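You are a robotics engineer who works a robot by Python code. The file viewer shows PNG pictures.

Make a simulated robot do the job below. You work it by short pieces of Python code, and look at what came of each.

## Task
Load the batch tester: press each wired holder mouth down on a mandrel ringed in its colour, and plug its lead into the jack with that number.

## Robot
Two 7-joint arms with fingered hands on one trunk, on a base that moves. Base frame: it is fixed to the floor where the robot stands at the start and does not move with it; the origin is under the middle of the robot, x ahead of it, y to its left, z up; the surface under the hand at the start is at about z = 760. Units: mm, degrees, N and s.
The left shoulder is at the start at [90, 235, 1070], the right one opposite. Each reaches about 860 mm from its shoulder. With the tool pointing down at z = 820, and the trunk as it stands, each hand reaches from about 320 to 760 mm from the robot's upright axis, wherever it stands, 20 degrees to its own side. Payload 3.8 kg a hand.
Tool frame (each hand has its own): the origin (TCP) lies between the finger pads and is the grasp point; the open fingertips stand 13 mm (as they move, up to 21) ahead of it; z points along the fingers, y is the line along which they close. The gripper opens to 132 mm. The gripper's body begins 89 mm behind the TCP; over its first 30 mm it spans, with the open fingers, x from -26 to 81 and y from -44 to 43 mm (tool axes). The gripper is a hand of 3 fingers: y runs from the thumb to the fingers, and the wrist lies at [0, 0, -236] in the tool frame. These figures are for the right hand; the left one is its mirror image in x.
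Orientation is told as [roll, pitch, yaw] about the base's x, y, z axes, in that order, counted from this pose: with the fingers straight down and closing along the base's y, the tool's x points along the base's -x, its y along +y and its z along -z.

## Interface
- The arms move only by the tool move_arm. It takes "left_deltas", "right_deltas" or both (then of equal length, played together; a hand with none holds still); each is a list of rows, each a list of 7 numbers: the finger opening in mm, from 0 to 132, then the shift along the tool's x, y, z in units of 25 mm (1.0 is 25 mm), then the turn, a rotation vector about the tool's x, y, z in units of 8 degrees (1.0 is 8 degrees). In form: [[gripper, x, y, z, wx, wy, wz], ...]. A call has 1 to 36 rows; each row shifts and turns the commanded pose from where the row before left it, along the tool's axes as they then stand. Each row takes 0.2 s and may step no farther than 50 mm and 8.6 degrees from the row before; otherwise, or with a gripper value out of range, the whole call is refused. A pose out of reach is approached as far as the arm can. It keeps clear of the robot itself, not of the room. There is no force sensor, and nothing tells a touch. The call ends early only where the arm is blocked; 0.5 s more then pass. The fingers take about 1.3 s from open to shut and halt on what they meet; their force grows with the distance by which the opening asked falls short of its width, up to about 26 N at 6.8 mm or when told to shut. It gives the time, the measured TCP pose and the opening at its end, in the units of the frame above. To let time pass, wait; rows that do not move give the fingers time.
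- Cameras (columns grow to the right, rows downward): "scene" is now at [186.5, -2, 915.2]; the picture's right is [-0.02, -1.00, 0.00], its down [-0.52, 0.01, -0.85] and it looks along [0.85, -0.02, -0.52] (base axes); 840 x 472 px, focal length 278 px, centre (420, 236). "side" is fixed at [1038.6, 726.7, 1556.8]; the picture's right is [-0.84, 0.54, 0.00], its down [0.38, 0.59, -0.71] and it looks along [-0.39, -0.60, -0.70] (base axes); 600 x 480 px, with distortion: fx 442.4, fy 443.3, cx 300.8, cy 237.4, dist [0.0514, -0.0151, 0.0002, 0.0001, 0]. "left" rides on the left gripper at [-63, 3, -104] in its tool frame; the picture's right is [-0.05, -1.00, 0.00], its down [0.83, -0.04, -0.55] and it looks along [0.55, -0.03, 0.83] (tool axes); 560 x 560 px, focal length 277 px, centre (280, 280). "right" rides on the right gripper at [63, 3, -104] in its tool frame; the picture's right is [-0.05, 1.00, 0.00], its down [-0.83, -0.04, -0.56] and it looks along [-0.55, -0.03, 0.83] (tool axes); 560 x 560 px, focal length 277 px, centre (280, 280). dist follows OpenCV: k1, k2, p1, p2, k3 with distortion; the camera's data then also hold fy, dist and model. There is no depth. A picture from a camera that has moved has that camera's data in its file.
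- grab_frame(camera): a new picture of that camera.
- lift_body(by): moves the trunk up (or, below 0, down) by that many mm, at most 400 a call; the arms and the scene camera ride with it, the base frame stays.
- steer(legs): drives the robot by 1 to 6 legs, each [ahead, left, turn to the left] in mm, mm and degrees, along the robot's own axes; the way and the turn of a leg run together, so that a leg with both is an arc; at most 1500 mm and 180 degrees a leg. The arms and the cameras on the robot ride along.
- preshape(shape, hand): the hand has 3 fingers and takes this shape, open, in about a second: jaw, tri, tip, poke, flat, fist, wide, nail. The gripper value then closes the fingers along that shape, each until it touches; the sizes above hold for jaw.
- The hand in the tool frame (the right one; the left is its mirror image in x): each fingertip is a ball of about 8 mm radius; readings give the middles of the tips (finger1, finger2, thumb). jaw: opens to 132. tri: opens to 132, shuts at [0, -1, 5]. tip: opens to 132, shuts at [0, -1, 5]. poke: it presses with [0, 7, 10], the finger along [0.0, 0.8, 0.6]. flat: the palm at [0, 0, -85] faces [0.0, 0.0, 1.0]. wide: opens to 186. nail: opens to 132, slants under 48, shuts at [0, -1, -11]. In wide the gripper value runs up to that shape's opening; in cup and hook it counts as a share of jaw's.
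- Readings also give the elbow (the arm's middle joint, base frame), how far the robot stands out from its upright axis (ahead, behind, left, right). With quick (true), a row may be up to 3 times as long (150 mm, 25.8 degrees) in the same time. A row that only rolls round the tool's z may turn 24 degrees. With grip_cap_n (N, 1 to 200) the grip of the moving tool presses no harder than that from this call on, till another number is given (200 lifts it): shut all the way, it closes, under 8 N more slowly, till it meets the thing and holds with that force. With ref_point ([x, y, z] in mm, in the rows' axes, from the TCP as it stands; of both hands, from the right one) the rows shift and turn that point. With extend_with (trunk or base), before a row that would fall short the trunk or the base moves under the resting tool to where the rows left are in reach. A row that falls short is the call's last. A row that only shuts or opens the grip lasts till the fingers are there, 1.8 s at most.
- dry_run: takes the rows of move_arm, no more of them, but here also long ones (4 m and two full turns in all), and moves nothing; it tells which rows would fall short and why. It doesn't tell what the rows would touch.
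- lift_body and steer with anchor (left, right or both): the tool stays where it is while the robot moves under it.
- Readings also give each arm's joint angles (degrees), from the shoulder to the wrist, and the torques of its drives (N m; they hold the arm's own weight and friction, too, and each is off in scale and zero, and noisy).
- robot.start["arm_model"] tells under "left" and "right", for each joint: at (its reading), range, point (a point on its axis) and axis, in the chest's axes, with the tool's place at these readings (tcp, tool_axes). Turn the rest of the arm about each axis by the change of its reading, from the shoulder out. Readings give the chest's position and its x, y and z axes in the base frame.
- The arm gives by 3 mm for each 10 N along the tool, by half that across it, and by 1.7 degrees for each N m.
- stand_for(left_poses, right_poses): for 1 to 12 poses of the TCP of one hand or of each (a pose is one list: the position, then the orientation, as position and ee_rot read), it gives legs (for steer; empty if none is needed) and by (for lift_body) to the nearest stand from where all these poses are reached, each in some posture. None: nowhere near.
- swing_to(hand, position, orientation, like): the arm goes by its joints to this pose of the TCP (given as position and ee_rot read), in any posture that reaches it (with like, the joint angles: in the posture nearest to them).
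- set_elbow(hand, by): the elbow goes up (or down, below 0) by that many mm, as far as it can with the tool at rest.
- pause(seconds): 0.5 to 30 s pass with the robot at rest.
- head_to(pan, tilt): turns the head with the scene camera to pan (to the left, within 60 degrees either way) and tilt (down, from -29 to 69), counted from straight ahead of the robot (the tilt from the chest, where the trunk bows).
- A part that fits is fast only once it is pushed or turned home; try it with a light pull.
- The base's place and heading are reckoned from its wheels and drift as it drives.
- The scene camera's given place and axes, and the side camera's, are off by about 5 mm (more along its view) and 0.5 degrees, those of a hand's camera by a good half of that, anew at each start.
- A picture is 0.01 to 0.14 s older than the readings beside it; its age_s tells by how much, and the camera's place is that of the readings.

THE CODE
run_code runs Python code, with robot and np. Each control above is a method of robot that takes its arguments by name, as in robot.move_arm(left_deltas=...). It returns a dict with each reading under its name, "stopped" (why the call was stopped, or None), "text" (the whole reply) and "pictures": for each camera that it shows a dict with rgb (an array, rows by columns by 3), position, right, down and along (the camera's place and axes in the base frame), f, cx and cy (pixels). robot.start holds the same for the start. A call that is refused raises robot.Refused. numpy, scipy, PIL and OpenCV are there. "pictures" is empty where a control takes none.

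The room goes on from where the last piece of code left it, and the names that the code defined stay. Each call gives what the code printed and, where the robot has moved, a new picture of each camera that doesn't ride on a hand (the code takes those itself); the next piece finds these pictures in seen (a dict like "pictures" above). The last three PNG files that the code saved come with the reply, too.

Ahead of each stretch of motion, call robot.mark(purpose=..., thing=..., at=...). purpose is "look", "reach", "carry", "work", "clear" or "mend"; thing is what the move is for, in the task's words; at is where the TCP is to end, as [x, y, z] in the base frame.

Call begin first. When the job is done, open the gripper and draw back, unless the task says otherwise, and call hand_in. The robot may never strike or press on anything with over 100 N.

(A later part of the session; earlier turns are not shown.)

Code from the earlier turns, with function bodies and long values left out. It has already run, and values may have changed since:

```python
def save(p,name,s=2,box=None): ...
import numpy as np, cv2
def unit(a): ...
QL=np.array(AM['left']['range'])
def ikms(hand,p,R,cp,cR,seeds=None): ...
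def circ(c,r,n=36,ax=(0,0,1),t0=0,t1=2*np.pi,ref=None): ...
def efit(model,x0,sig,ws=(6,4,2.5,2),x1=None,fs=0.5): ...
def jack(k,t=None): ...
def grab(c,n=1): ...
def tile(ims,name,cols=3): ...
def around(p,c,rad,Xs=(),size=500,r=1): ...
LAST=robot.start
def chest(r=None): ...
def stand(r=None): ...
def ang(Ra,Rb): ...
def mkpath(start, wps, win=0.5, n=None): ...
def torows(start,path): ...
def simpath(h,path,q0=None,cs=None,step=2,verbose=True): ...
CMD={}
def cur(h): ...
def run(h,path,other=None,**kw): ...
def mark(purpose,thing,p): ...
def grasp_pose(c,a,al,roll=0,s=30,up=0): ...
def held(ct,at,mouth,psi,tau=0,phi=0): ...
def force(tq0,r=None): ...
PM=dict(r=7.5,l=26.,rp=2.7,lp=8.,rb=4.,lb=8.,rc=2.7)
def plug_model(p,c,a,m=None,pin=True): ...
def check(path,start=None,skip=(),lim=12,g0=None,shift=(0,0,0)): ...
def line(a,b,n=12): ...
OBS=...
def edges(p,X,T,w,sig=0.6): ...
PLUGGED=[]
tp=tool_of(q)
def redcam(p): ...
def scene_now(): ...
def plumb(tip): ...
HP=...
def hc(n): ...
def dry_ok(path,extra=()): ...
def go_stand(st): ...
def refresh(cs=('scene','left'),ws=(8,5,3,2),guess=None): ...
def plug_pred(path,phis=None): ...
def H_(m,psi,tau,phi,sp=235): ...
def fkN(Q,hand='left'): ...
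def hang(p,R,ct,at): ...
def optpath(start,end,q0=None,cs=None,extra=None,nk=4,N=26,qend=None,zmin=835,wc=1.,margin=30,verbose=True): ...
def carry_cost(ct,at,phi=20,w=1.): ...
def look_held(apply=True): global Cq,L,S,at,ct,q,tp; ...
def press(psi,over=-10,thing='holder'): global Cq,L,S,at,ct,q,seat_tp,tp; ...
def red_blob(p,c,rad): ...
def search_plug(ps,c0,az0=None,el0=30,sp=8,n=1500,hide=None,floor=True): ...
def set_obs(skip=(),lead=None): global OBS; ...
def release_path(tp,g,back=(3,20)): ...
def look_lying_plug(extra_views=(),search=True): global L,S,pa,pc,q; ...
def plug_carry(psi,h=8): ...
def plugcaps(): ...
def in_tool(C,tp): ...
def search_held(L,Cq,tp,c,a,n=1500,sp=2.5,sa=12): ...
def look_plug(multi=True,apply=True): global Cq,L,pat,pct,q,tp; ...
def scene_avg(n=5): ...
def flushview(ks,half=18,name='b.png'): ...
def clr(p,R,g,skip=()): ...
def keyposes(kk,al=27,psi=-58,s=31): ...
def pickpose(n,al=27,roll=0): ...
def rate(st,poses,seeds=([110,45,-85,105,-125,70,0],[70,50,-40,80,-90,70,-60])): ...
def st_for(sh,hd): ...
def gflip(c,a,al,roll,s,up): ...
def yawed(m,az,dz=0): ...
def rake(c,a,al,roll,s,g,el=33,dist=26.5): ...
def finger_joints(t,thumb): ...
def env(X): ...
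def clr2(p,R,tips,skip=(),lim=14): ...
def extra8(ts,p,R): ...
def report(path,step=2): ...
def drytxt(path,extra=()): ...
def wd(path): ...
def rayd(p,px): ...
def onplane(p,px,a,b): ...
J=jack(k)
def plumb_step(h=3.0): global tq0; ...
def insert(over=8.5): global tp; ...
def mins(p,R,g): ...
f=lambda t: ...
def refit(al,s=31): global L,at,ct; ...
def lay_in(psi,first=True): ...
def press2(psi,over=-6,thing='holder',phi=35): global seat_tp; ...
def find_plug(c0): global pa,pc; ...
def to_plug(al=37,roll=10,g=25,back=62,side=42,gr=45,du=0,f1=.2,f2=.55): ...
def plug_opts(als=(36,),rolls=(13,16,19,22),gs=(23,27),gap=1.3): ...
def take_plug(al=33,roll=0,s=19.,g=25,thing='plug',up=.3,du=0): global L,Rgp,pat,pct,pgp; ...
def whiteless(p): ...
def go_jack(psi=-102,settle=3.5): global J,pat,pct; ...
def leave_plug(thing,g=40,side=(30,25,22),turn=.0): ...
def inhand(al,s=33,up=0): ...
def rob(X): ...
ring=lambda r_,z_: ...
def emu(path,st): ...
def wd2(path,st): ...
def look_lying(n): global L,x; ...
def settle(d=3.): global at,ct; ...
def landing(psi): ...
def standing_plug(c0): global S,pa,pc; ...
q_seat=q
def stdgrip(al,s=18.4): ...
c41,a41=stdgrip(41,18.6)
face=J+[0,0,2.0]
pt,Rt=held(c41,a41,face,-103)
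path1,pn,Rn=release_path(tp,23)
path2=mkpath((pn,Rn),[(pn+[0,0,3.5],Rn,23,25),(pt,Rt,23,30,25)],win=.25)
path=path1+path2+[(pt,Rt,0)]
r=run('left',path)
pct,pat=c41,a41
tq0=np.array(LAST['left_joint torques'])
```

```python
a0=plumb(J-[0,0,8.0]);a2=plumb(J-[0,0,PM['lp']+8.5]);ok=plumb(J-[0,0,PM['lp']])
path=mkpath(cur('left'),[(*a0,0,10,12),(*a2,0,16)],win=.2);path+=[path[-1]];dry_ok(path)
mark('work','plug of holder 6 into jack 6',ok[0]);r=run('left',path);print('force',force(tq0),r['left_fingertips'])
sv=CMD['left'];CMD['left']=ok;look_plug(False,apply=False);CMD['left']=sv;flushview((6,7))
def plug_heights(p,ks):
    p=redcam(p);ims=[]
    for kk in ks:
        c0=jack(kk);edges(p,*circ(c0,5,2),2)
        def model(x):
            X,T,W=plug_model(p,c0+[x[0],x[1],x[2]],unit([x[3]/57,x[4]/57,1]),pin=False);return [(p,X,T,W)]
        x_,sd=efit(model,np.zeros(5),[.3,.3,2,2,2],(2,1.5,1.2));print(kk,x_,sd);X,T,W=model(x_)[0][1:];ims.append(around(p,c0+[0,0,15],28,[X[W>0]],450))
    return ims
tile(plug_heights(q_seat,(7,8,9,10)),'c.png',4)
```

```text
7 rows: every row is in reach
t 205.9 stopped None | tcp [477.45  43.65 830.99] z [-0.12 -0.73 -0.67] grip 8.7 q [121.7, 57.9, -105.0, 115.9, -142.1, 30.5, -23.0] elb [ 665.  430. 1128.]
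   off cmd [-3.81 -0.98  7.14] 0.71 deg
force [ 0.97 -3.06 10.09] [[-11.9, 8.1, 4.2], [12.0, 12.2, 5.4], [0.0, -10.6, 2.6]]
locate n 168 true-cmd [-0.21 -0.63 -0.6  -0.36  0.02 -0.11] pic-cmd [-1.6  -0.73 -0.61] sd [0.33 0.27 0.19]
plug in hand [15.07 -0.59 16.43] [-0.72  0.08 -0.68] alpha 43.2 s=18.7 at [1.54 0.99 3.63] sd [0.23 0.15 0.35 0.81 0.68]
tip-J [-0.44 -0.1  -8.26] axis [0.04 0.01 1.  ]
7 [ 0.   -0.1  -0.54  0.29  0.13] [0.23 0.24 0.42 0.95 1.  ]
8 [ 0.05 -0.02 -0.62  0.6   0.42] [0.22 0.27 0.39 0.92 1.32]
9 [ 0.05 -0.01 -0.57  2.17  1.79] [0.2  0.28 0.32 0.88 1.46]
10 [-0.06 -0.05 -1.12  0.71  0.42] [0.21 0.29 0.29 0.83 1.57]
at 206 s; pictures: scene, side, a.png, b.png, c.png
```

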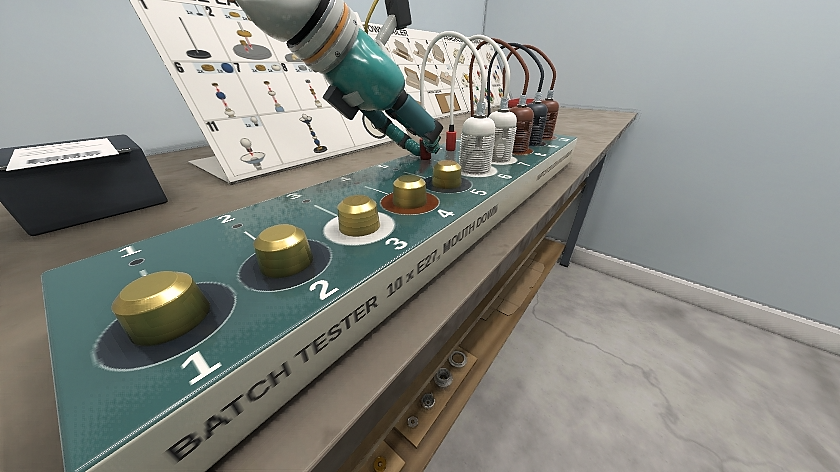

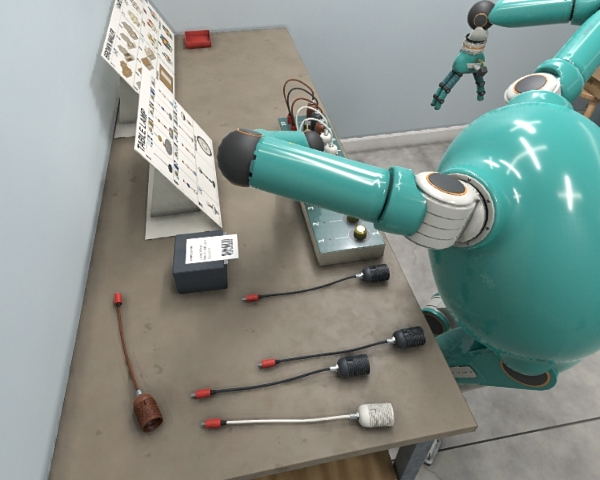

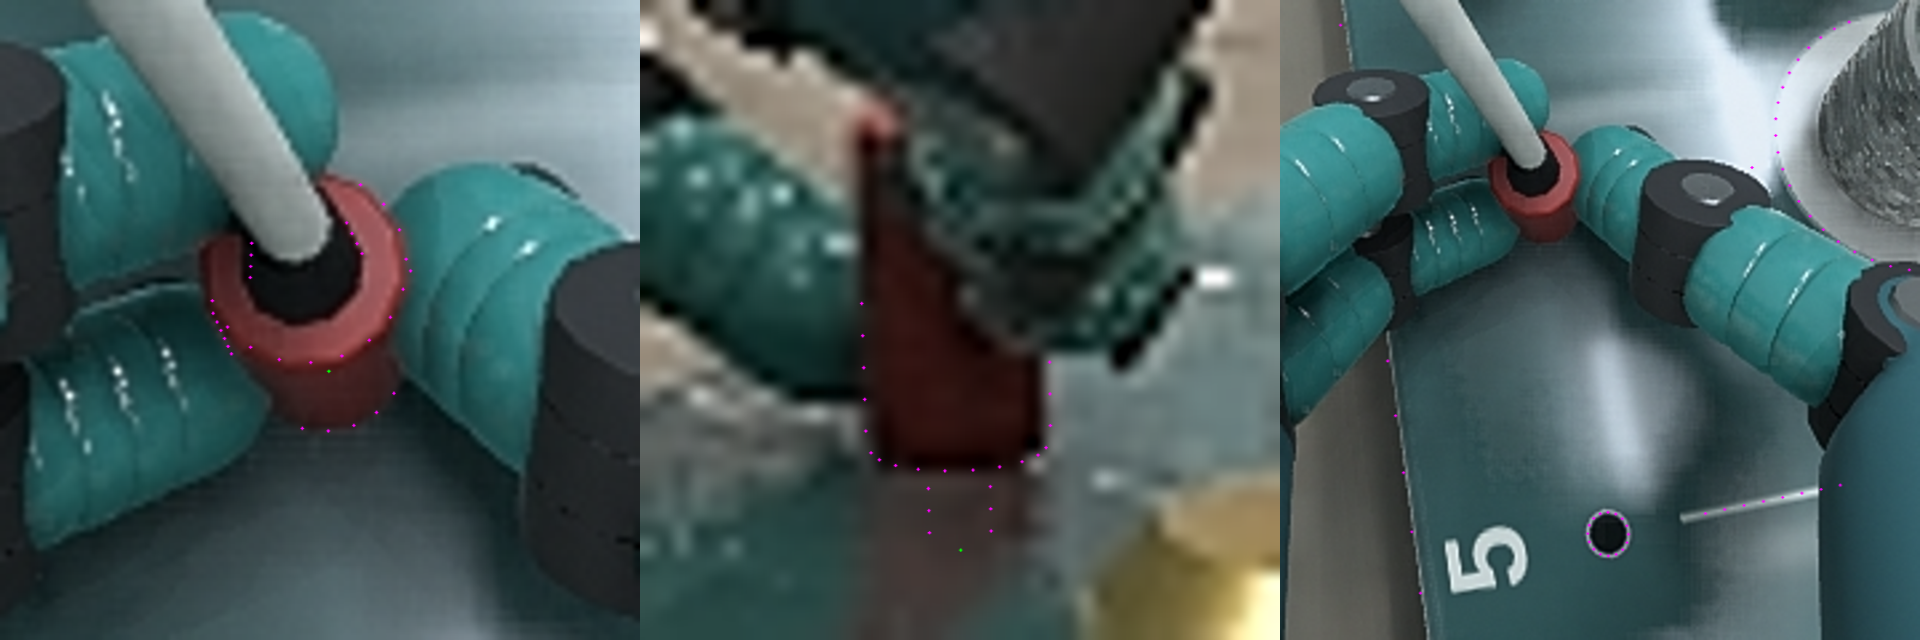

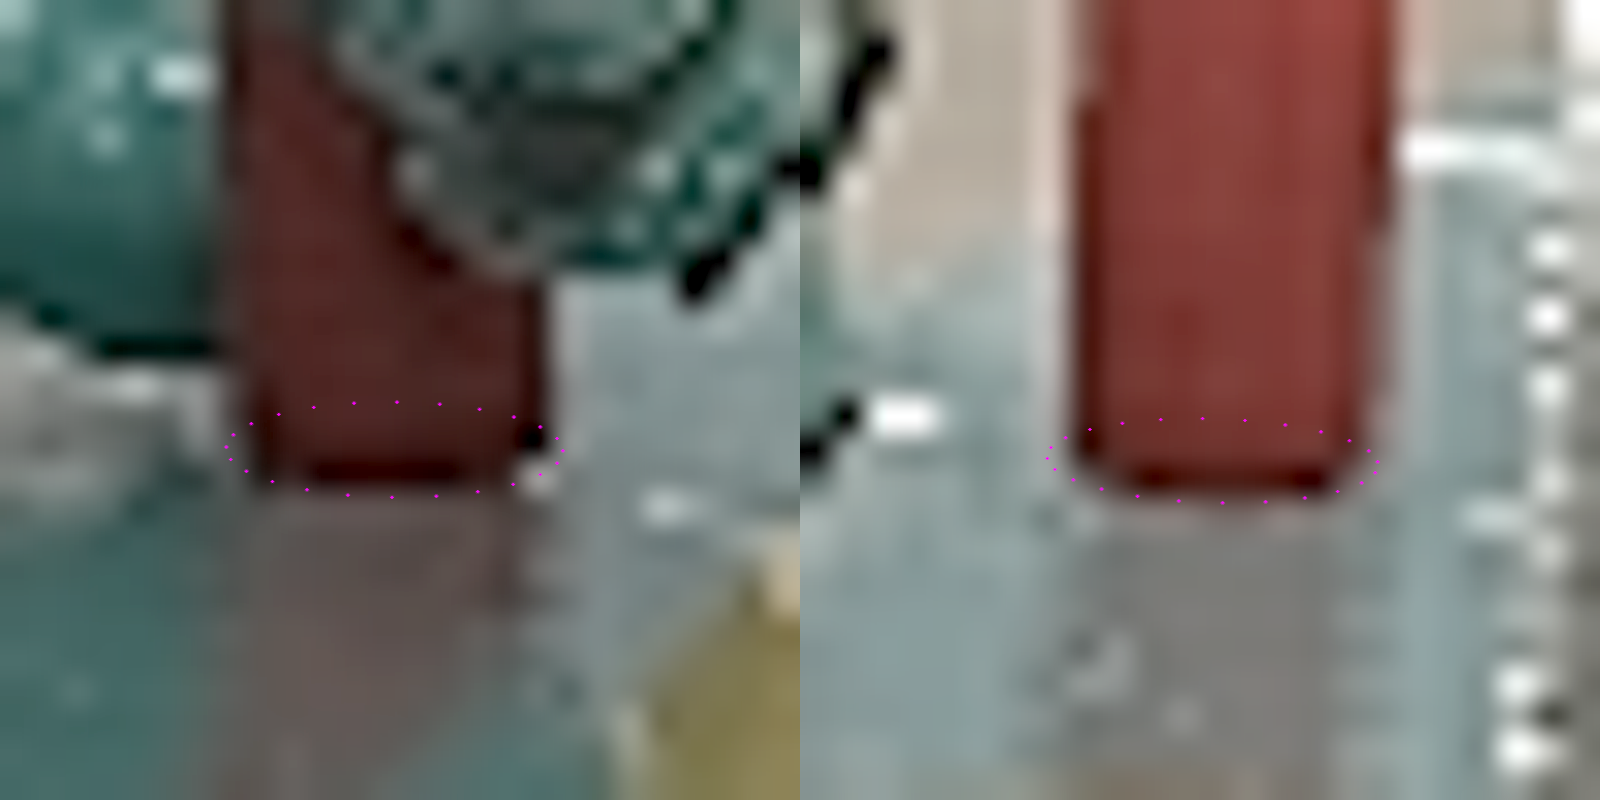

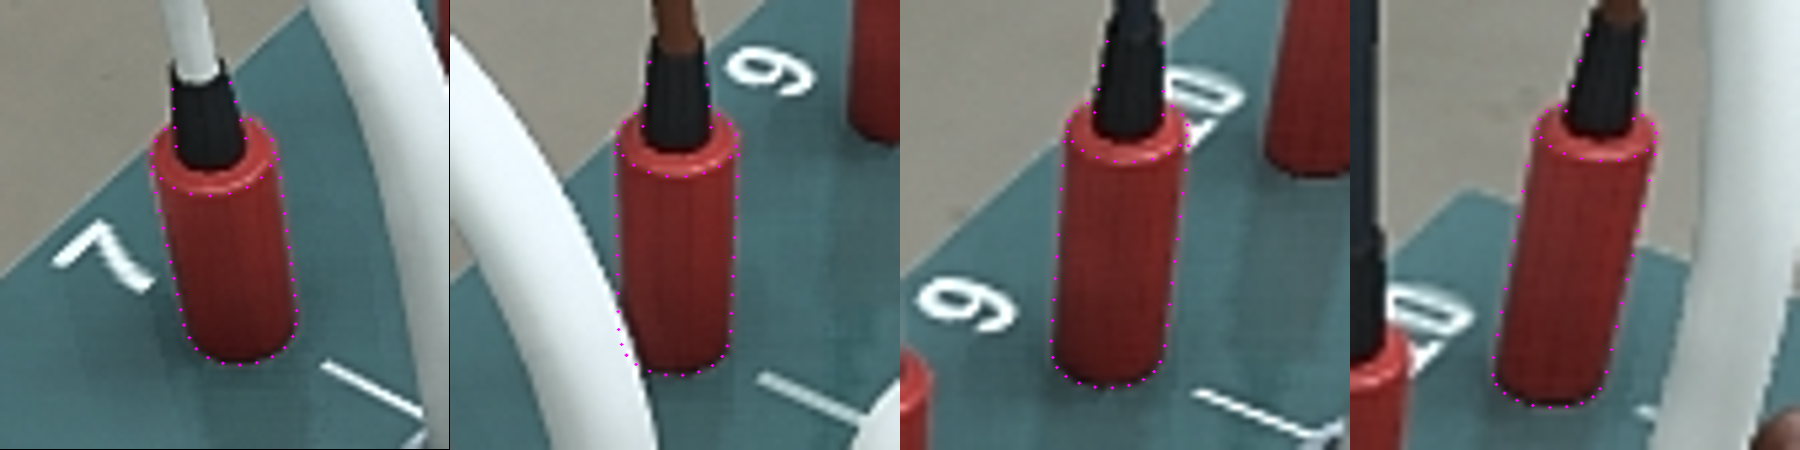

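```python
import inspect
names=[n for n,v in globals().items() if inspect.isfunction(v) and v.__module__==globals().get('__name__','__main__') ]
print(len(names))
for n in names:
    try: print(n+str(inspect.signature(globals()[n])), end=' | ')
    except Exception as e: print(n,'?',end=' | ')
print()
print(cur('left')); print(CMD if 'CMD' in globals() else None); print(tp); print(J); print(HP)
```

```text
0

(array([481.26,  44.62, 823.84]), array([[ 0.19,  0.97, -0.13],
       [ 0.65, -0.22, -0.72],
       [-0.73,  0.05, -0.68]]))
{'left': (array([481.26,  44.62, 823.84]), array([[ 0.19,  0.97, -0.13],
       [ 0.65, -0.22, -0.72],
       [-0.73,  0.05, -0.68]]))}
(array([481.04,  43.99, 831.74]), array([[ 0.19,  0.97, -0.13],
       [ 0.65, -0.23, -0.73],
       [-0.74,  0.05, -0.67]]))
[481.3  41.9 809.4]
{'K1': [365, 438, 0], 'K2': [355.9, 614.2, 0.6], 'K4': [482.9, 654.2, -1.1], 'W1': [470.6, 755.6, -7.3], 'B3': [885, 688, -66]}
at 206 s; pictures: none, as the robot has not moved
```

```python
G=globals()
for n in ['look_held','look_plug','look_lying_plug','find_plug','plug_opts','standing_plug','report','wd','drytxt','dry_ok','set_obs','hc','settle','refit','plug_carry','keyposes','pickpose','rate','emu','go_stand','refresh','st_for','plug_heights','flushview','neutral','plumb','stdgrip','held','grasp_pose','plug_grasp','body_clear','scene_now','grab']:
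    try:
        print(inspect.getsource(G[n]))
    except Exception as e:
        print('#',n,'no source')
q=scene_now(); save(q,'a.png',2)
S=grab('side',2); save(S,'b.png',2)
```

```text
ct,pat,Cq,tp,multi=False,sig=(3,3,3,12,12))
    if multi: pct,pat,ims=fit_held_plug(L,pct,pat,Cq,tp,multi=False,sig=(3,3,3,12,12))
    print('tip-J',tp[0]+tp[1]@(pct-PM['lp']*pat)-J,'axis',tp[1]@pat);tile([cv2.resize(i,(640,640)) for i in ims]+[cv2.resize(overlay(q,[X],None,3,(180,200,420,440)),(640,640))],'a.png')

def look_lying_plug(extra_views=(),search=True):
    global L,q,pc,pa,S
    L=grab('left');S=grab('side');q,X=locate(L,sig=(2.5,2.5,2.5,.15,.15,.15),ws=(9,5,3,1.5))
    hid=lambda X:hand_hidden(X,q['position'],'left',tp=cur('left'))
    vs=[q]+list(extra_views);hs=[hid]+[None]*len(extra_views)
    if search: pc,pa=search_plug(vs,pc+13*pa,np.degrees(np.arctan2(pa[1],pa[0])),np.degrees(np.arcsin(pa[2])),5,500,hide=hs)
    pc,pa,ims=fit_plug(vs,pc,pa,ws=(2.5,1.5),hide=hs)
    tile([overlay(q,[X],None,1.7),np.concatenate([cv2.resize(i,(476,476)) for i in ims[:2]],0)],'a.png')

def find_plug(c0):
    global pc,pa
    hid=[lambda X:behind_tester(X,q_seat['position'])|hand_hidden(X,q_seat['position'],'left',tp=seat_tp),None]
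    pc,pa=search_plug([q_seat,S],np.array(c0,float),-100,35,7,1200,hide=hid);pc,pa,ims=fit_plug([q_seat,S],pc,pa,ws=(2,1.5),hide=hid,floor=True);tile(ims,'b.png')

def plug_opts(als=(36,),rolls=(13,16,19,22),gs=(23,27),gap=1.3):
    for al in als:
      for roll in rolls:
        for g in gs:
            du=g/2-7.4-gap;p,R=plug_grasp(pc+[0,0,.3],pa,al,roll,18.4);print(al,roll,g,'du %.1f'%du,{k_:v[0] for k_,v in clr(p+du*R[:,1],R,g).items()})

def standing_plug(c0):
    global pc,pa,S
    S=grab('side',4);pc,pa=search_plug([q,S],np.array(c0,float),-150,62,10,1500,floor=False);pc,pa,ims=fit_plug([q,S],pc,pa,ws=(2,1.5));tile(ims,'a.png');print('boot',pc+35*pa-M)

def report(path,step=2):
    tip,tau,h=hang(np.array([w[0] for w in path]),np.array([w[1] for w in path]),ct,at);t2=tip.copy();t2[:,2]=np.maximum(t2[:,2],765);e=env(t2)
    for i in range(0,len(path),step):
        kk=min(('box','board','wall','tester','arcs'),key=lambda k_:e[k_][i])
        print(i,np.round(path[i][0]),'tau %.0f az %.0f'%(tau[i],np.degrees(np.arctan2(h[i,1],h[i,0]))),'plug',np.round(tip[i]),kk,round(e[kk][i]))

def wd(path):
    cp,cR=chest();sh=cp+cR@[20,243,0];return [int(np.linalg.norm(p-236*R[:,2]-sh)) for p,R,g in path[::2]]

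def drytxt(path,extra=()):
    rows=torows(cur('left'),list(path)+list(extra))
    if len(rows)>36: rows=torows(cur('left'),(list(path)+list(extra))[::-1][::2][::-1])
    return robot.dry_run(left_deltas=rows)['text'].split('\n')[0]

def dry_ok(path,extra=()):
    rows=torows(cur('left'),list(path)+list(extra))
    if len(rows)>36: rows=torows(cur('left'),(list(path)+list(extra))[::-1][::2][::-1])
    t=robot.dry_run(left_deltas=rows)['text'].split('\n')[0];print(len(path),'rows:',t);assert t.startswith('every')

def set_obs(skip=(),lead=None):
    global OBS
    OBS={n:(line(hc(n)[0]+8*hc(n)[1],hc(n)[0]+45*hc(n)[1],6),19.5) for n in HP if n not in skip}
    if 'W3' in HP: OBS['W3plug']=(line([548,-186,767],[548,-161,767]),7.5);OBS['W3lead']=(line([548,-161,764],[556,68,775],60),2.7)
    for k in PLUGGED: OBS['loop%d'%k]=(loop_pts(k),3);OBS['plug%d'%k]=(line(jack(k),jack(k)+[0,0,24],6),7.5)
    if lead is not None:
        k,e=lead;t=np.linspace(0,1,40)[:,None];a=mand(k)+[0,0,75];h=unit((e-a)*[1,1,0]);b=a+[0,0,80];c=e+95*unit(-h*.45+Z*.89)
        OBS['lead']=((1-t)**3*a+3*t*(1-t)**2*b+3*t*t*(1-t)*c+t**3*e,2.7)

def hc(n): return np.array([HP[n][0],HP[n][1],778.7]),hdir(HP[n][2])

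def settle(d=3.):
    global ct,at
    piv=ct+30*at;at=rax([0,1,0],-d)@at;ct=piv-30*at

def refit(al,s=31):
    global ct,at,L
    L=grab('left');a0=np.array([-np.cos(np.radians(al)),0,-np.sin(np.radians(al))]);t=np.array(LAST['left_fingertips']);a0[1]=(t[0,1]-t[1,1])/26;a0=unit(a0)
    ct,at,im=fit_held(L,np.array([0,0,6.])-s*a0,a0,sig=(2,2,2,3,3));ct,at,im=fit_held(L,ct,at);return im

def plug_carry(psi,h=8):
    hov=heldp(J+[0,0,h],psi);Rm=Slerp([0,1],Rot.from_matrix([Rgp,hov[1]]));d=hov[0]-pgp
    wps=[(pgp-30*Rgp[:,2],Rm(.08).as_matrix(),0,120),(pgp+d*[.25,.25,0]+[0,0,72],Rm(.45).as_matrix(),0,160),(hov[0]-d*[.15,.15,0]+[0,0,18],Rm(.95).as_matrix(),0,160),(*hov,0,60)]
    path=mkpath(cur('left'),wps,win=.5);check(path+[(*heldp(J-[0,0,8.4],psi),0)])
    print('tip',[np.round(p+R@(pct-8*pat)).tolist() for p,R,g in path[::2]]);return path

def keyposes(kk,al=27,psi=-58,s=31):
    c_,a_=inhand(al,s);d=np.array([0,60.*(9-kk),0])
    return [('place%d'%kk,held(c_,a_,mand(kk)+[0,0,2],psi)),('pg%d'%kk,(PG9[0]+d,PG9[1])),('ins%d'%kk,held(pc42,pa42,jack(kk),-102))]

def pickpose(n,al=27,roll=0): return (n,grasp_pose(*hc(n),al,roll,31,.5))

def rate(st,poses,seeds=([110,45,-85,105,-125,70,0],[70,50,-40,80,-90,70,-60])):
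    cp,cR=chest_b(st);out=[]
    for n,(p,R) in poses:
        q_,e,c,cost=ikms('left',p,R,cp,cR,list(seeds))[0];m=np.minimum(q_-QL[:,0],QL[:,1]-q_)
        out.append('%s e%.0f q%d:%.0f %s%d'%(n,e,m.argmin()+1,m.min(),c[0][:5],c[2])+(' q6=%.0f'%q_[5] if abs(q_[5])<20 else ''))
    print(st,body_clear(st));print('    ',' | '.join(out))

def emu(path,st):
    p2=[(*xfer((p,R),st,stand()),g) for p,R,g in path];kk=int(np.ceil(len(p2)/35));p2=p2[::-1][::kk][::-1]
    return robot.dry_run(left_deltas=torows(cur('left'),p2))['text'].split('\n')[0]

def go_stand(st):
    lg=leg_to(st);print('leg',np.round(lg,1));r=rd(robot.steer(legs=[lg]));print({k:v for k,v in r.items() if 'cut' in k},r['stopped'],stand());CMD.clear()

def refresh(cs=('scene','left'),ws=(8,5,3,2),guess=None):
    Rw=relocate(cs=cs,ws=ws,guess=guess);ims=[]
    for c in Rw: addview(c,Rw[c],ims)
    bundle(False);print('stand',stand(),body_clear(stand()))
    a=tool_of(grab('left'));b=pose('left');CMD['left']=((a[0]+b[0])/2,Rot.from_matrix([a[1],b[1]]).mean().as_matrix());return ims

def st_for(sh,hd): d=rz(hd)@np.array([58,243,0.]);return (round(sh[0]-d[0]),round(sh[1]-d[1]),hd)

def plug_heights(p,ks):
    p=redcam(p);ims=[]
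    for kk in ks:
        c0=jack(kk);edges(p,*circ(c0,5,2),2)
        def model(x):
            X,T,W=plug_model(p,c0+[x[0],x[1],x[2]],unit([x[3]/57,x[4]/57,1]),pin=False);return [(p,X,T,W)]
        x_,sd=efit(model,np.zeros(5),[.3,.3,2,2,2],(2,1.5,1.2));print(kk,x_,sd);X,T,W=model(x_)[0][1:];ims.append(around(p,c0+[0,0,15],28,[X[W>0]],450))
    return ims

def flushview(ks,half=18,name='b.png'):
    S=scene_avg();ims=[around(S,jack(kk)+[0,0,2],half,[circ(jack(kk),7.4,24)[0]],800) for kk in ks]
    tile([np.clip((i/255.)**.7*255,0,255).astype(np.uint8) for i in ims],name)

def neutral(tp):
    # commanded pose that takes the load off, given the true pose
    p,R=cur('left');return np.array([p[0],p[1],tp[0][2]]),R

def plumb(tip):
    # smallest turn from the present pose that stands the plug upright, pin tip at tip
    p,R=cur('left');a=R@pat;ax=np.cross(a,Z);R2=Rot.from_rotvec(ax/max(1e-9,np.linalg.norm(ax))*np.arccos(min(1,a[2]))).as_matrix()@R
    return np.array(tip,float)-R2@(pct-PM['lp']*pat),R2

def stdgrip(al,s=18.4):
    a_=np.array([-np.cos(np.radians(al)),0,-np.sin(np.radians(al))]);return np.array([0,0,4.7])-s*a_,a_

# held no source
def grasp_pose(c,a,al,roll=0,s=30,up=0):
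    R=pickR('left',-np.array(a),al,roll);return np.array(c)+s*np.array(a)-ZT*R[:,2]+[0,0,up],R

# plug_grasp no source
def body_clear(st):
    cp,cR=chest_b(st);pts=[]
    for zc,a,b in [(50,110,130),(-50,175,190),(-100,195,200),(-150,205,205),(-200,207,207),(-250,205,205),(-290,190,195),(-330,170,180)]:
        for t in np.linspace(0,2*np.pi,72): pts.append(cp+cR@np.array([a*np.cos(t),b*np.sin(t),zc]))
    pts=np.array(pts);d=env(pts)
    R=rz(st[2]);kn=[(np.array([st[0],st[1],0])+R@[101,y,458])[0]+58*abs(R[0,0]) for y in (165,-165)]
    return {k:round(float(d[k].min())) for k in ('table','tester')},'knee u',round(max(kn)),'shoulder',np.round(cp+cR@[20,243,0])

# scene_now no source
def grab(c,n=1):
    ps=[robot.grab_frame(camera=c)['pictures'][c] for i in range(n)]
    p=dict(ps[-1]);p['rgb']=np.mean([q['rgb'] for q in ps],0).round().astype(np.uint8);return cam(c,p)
at 206 s; pictures: a.png, b.png
```

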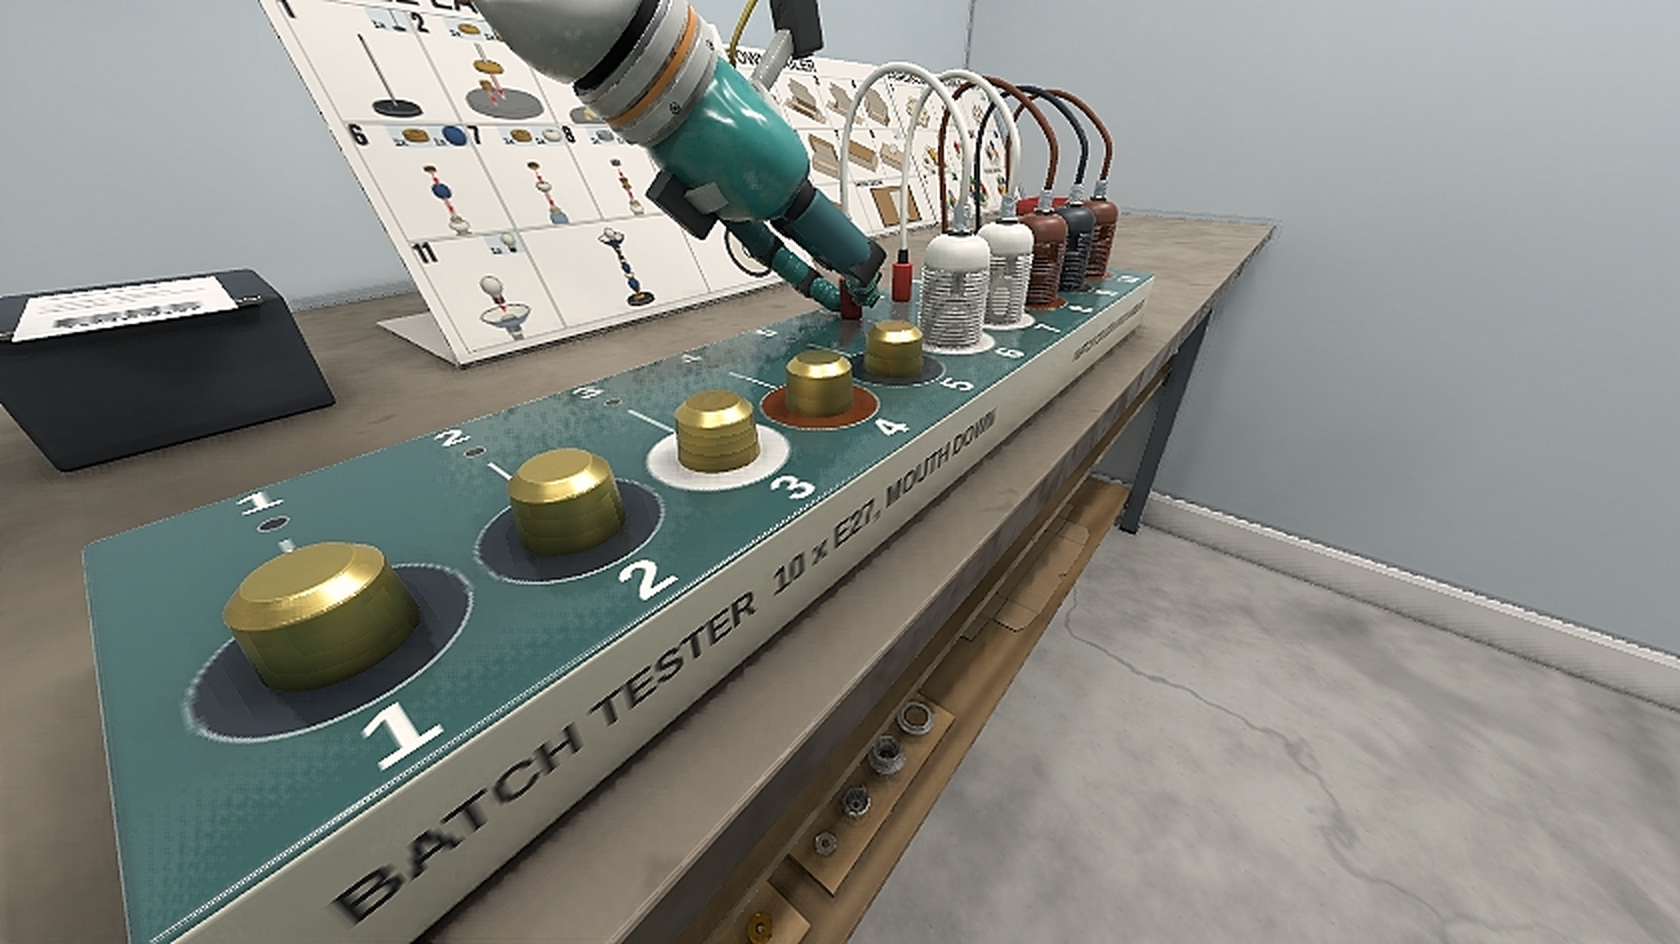

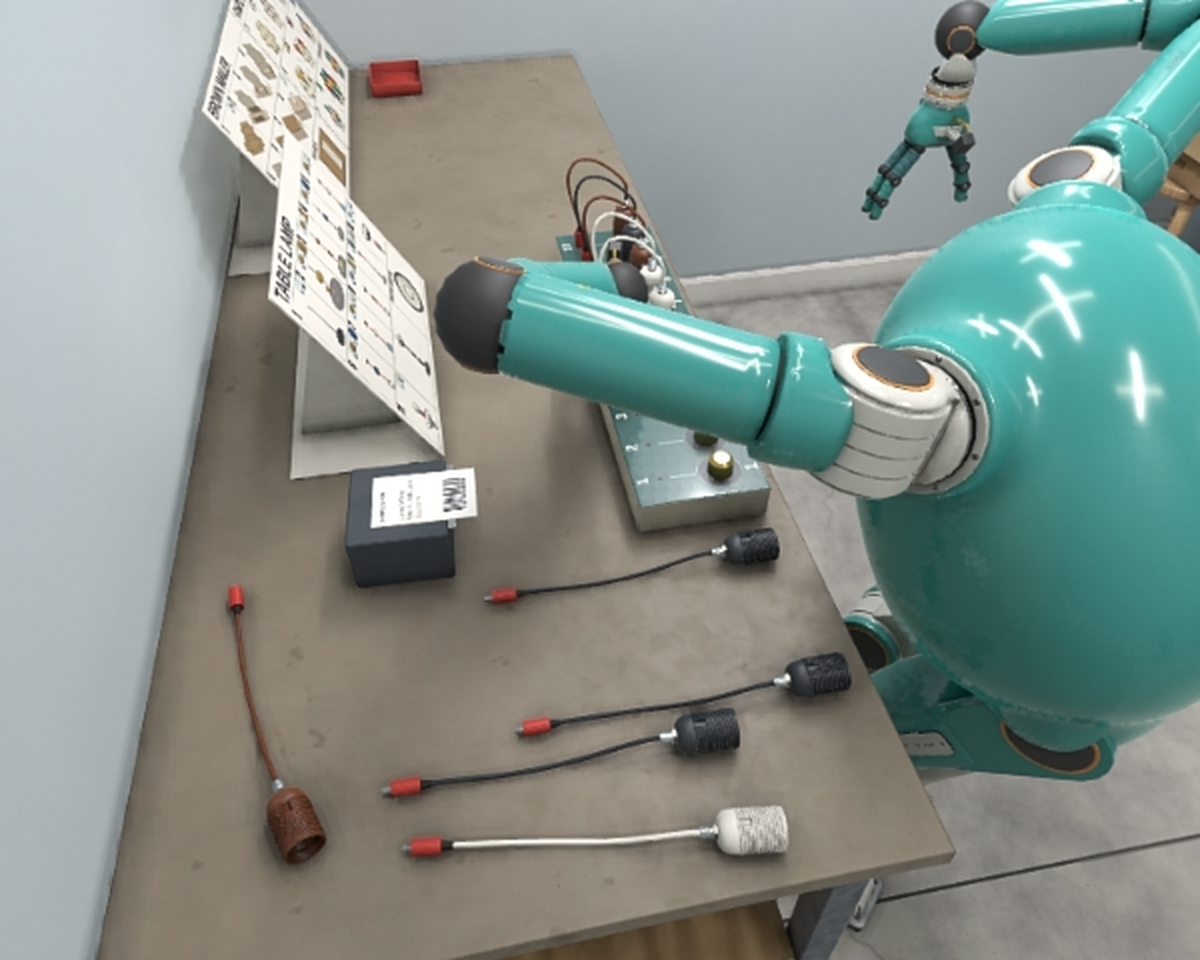

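```python
flushview((6,7))
print(np.array(LAST['left_joint angles']),stand())
for al in (27,30,32,35,38):
    rate(stand(),keyposes(5,al,-58)+[pickpose('K4',al,0)])
print(QL)
```

```text
[ 121.7   57.9 -105.   115.9 -142.1   30.5  -23. ] [135.34 481.54 -49.95]
[135.34 481.54 -49.95] ({'table': 45, 'tester': 91}, 'knee u', 364, 'shoulder', array([ 359.,  594., 1058.]))
     place5 e0 q4:14 trunk22 | pg5 e0 q6:19 teste56 | ins5 e0 q4:18 teste60 | K4 e0 q4:5 table68
[135.34 481.54 -49.95] ({'table': 45, 'tester': 91}, 'knee u', 364, 'shoulder', array([ 359.,  594., 1058.]))
     place5 e0 q4:14 trunk26 | pg5 e0 q6:19 teste56 | ins5 e0 q4:18 teste60 | K4 e0 q4:7 table62
[135.34 481.54 -49.95] ({'table': 45, 'tester': 91}, 'knee u', 364, 'shoulder', array([ 359.,  594., 1058.]))
     place5 e0 q4:14 trunk30 | pg5 e0 q6:19 teste56 | ins5 e0 q4:18 teste60 | K4 e0 q4:9 table58
[135.34 481.54 -49.95] ({'table': 45, 'tester': 91}, 'knee u', 364, 'shoulder', array([ 359.,  594., 1058.]))
     place5 e0 q4:14 trunk36 | pg5 e0 q6:19 teste56 | ins5 e0 q4:18 teste60 | K4 e0 q4:11 table52
[135.34 481.54 -49.95] ({'table': 45, 'tester': 91}, 'knee u', 364, 'shoulder', array([ 359.,  594., 1058.]))
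     place5 e0 q4:15 trunk42 | pg5 e0 q6:19 teste56 | ins5 e0 q4:18 teste60 | K4 e0 q4:14 table45
[[ -66.  170.]
 [ -23.  147.]
 [-147.  147.]
 [   2.  144.]
 [-164.  164.]
 [-115.  115.]
 [-172.  172.]]
at 206 s; pictures: b.png
```

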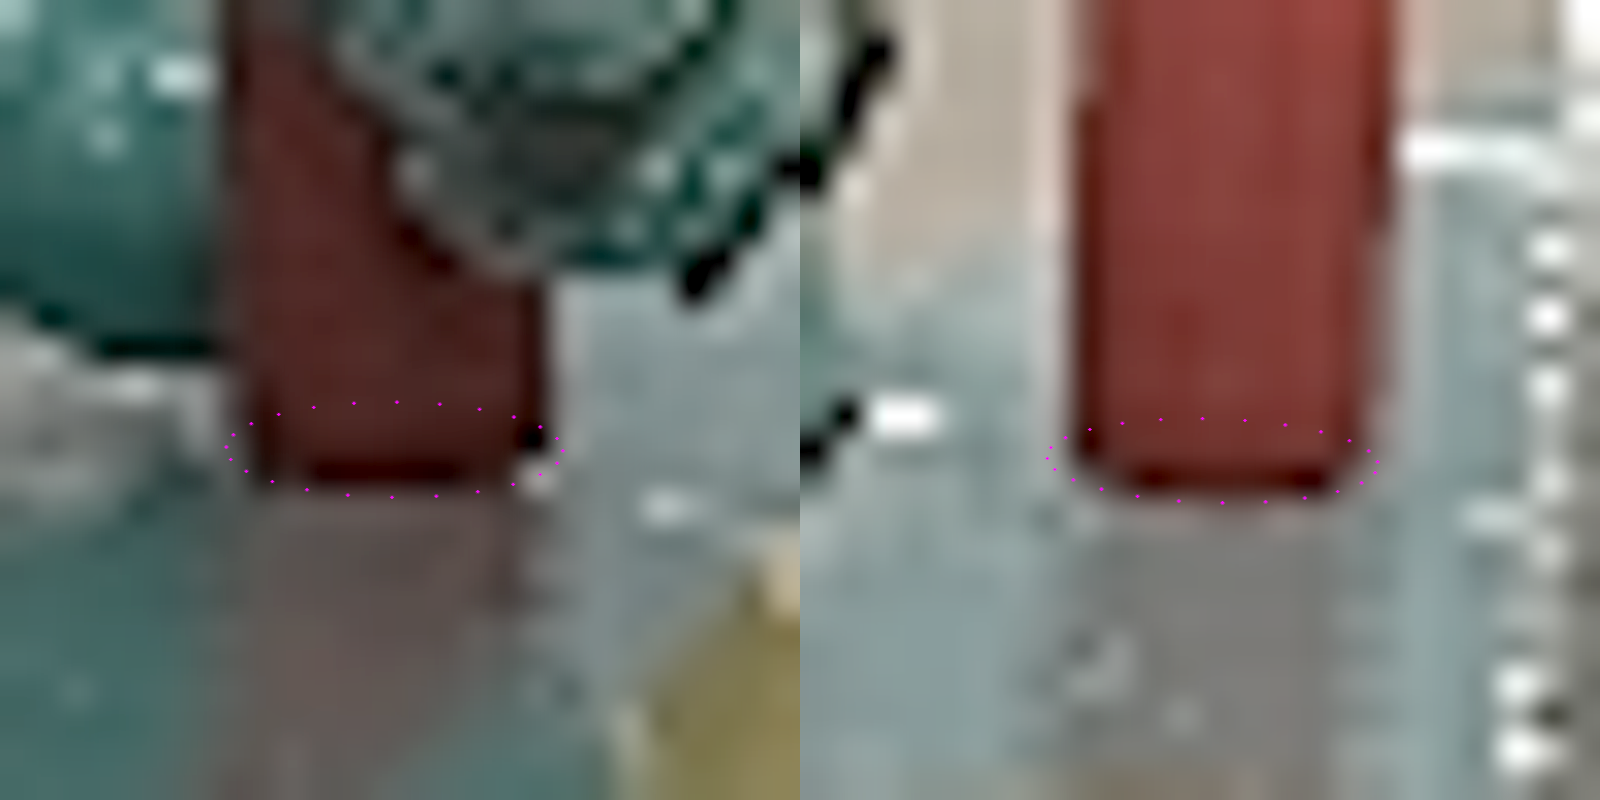

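```python
n='K4';al=34
PLUGGED.append(6) if 6 not in PLUGGED else None
p0,R0_=cur('left')
path1,pn,Rn=release_path(tp,26);set_obs()
pg,Rg=grasp_pose(*hc(n),al,0,31,.5); pre=(pg-62*Rg[:,2],Rg)
sols=ikms('left',*pre,*chest(),[[110,100,-90,110,-60,70,-40],[70,130,-90,130,-60,70,-40],[120,130,-100,135,-90,70,-60]])
for s_ in sols: print(np.round(s_[0]),s_[1:])
qe=sols[0]
back=(pn-40*Rn[:,2],Rn)
way,Q=optpath(back,(pre[0]+[6,-22,18],Rg),qend=qe[0],nk=4,zmin=875,margin=35,via=[0,0,30])
for p,R in way: print(np.round(p),np.round(R[:,2],2))
print(np.round(Q[::3]))
path=mkpath((pn,Rn),[(*back,26,120)]+[(p,R,48,235,42) for p,R in way]+[(*pre,48,120)],win=.55)
print(len(path),wd(path));check(path,start=(pn,Rn),g0=26);print(drytxt(path1+path))
```

```text
[ 71. 142. -90. 129. -47.  69. -58.] (np.float64(0.026352538179513014), ('table', 'cam', 105), np.float64(0.4657609543429964))
[ 73. 142. -91. 129. -47.  70. -57.] (np.float64(0.026285791669566846), ('table', 'cam', 105), np.float64(0.5080425691995946))
[ 74. 142. -92. 129. -48.  71. -57.] (np.float64(0.026207030858195764), ('table', 'cam', 105), np.float64(0.5125195349781335))
cost 595 end err 0.6
[486.  74. 859.] [-0.1 -0.7 -0.7] [ 126.   64. -107.  122. -138.   30.  -26.] elb [ 670.  464. 1153.]
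[525. 153. 876.] [-0.1 -0.6 -0.8] [ 124.   79.  -97.  128. -104.   41.  -36.] elb [ 685.  542. 1155.]
[557. 252. 879.] [-0.2 -0.3 -0.9] [120.  91. -89. 128. -77.  57. -41.] elb [ 682.  612. 1152.]
[573. 366. 881.] [-0.3 -0.1 -0.9] [113. 106. -86. 128. -60.  70. -41.] elb [ 657.  692. 1152.]
[573. 494. 878.] [-0.5  0.1 -0.9] [104. 120. -86. 128. -51.  84. -40.] elb [ 613.  758. 1163.]
[558. 630. 852.] [-0.6  0.  -0.8] [ 92. 141. -97. 128. -52.  81. -46.] elb [ 518.  819. 1201.]
[496.  88. 864.] [-0.12 -0.7  -0.7 ]
[505. 103. 868.] [-0.11 -0.68 -0.73]
[512. 119. 872.] [-0.11 -0.65 -0.75]
[518. 136. 874.] [-0.11 -0.61 -0.78]
[525. 154. 876.] [-0.11 -0.57 -0.81]
[532. 172. 877.] [-0.11 -0.53 -0.84]
[539. 190. 878.] [-0.12 -0.48 -0.87]
[546. 210. 878.] [-0.14 -0.43 -0.89]
[551. 231. 879.] [-0.16 -0.38 -0.91]
[556. 252. 880.] [-0.18 -0.33 -0.93]
[561. 274. 880.] [-0.21 -0.29 -0.93]
[565. 296. 881.] [-0.24 -0.25 -0.94]
[568. 319. 881.] [-0.27 -0.21 -0.94]
[571. 342. 881.] [-0.3  -0.17 -0.94]
[573. 367. 881.] [-0.33 -0.13 -0.93]
[573. 392. 881.] [-0.36 -0.09 -0.93]
[574. 417. 881.] [-0.39 -0.04 -0.92]
[573. 443. 881.] [-0.43  0.   -0.9 ]
[573. 469. 880.] [-0.46  0.04 -0.89]
[573. 495. 878.] [-0.49  0.06 -0.87]
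[572. 521. 874.] [-0.52  0.07 -0.85]
[570. 548. 868.] [-0.54  0.06 -0.84]
[568. 575. 863.] [-0.55  0.05 -0.83]
[563. 603. 857.] [-0.56  0.03 -0.83]
[557. 631. 852.] [-0.56  0.01 -0.83]
[[ 126.   64. -107.  122. -138.   30.  -26.]
 [ 125.   73. -101.  126. -117.   36.  -32.]
 [ 123.   81.  -96.  128.  -98.   44.  -37.]
 [ 121.   88.  -91.  128.  -81.   54.  -40.]
 [ 117.   97.  -88.  128.  -69.   62.  -41.]
 [ 113.  106.  -86.  128.  -60.   70.  -41.]
 [ 108.  114.  -85.  128.  -54.   79.  -40.]
 [ 102.  124.  -88.  128.  -51.   84.  -40.]
 [  95.  137.  -94.  128.  -51.   82.  -45.]]
22 [406, 383, 363, 354, 354, 354, 350, 347, 341, 332, 329]
hand clearance {'tester': (3.4, 0, [12, 21, 5]), 'loop6': (8.1, 1, [-12, 21, 5]), 'plug6': (6.6, 0, [0, -22, 4])}
every row is in reach
at 206 s; pictures: scene, side
```

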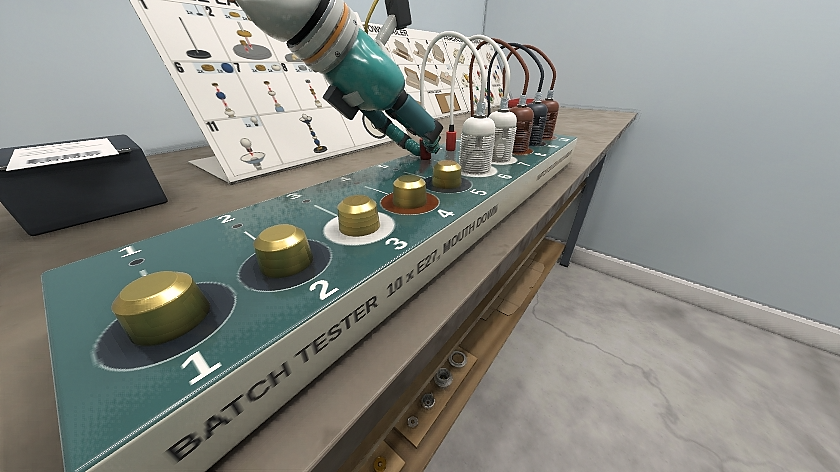

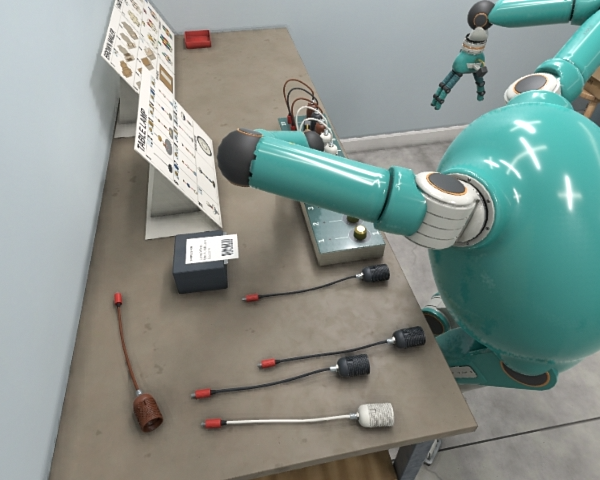

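```python
simpath('left',path)
print(drytxt(path,[(pg,Rg,48)]))
print(robot.dry_run(left_deltas=torows(cur('left'),(path+[(pg,Rg,48)])))['text'][:900])
print(len(path1),[ (np.round(p,1),g) for p,R,g in path1])
```

```text
1 [483.  56. 842.] [ 124.   61. -106.  118. -139.   29.  -24.] e0.0 ('tester', 'hand', 71) [ 667.  445. 1140.]
3 [499.  93. 865.] [ 129.   68. -109.  124. -130.   30.  -25.] e0.0 ('tester', 'hand', 98) [ 672.  482. 1166.]
5 [521. 144. 875.] [ 135.   75. -111.  128. -108.   33.  -32.] e0.0 ('tester', 'hand', 120) [ 674.  526. 1186.]
7 [541. 198. 878.] [ 137.   83. -111.  128.  -88.   41.  -39.] e0.0 ('tester', 'hand', 137) [ 675.  569. 1188.]
9 [558. 259. 880.] [ 138.   91. -111.  128.  -73.   51.  -43.] e0.0 ('tester', 'hand', 151) [ 672.  613. 1184.]
11 [569. 329. 881.] [ 138.  100. -113.  128.  -63.   62.  -43.] e0.0 ('box', 'cam', 129) [ 662.  665. 1171.]
13 [573. 405. 881.] [ 138.  110. -114.  128.  -58.   75.  -40.] e0.0 ('box', 'cam', 108) [ 646.  713. 1155.]
15 [573. 486. 878.] [ 135.  120. -114.  128.  -56.   87.  -36.] e0.0 ('box', 'cam', 99) [ 618.  762. 1137.]
17 [567. 573. 863.] [ 126.  135. -112.  128.  -58.   93.  -36.] e0.0 ('table', 'cam', 135) [ 560.  819. 1126.]
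19 [555. 640. 844.] [ 108.  144. -108.  128.  -59.   88.  -43.] e0.0 ('table', 'cam', 114) [ 506.  842. 1161.]
21 [551. 653. 834.] [  97.  143. -105.  128.  -57.   81.  -49.] e0.0 ('table', 'cam', 105) [ 506.  831. 1189.]
every row is in reach
every row is in reach
left fingertips at the last pose, as now bent (base frame): [[726.0, 424.0, 773.0], [708.0, 436.0, 786.0], [710.0, 410.0, 781.0]]
3 [(array([481.3,  44.6, 827.8]), 0), (array([481.3,  44.6, 831.7]), 0), (array([481.3,  44.6, 831.7]), 26)]
at 206 s; pictures: scene, side
```

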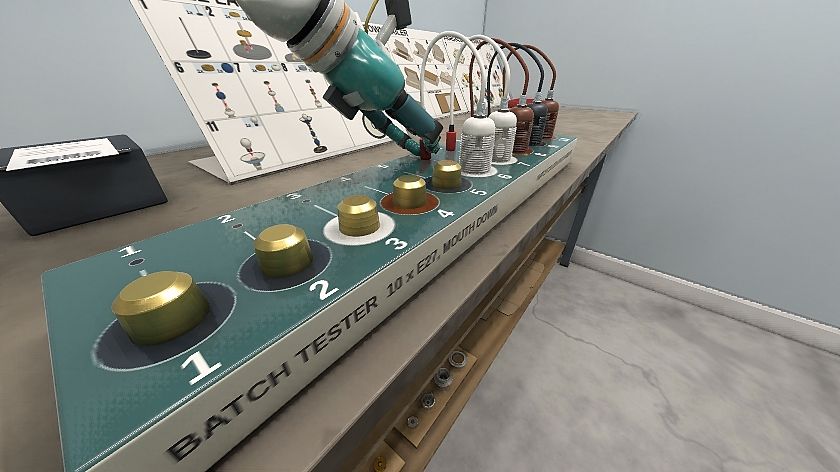

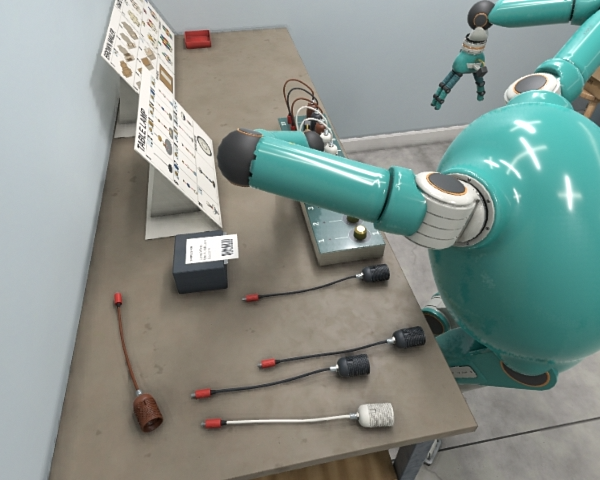

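```python
p0,Rc=cur('left')
mark('work','plug of holder 6 into jack 6',tp[0])
r=run('left',[(p0-[0,0,1.5],Rc,0),(p0-[0,0,3],Rc,0)]);print('force',force(tq0))
path1,pn,Rn=release_path(tp,26)
mark('clear','plug of holder 6',pn-40*Rn[:,2]);r=run('left',path1)
mark('reach','black holder for mandrel 5',pg);r=run('left',path)
print(np.array(LAST['left_joint angles']))
look_lying('K4')
q=scene_now();ims=plug_heights(q,(6,7,8));tile(ims,'b.png')
```

```text
t 206.8 stopped None | tcp [477.24  43.35 830.59] z [-0.12 -0.73 -0.67] grip 8.9 q [121.3, 57.9, -104.7, 115.9, -142.5, 30.7, -22.9] elb [ 663.  431. 1125.]
   off cmd [-4.02 -1.27  9.74] 0.93 deg
force [ 1.66 -0.81 15.77]
t 208.5 stopped None | tcp [477.62  44.89 830.19] z [-0.13 -0.73 -0.68] grip 26.5 q [122.8, 57.8, -106.4, 116.0, -141.8, 29.8, -22.1] elb [ 663.  429. 1131.]
   off cmd [-3.64  0.26 -1.55] 0.35 deg
t 213.3 stopped None | tcp [543.64 653.03 833.59] z [-0.56  0.   -0.83] grip 48.0 q [104.3, 145.8, -109.3, 129.8, -59.7, 83.9, -46.1] elb [ 495.  842. 1172.]
   off cmd [-7.55  0.15 -0.91] 0.54 deg
[ 104.3  145.8 -109.3  129.8  -59.7   83.9  -46.1]
[490.04 654.27 778.36  -2.71] [0.63 0.13 0.37 0.17]
6 [0.04 0.02 0.06 1.52 1.38] [0.25 0.27 0.37 1.35 1.6 ]
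7 [-0.04 -0.03 -0.01  0.04 -0.23] [0.26 0.29 0.37 1.27 1.68]
8 [-0.06 -0.03  0.46 -0.14 -0.38] [0.27 0.29 0.55 1.74 1.9 ]
at 213 s; pictures: scene, side, a.png, b.png
```

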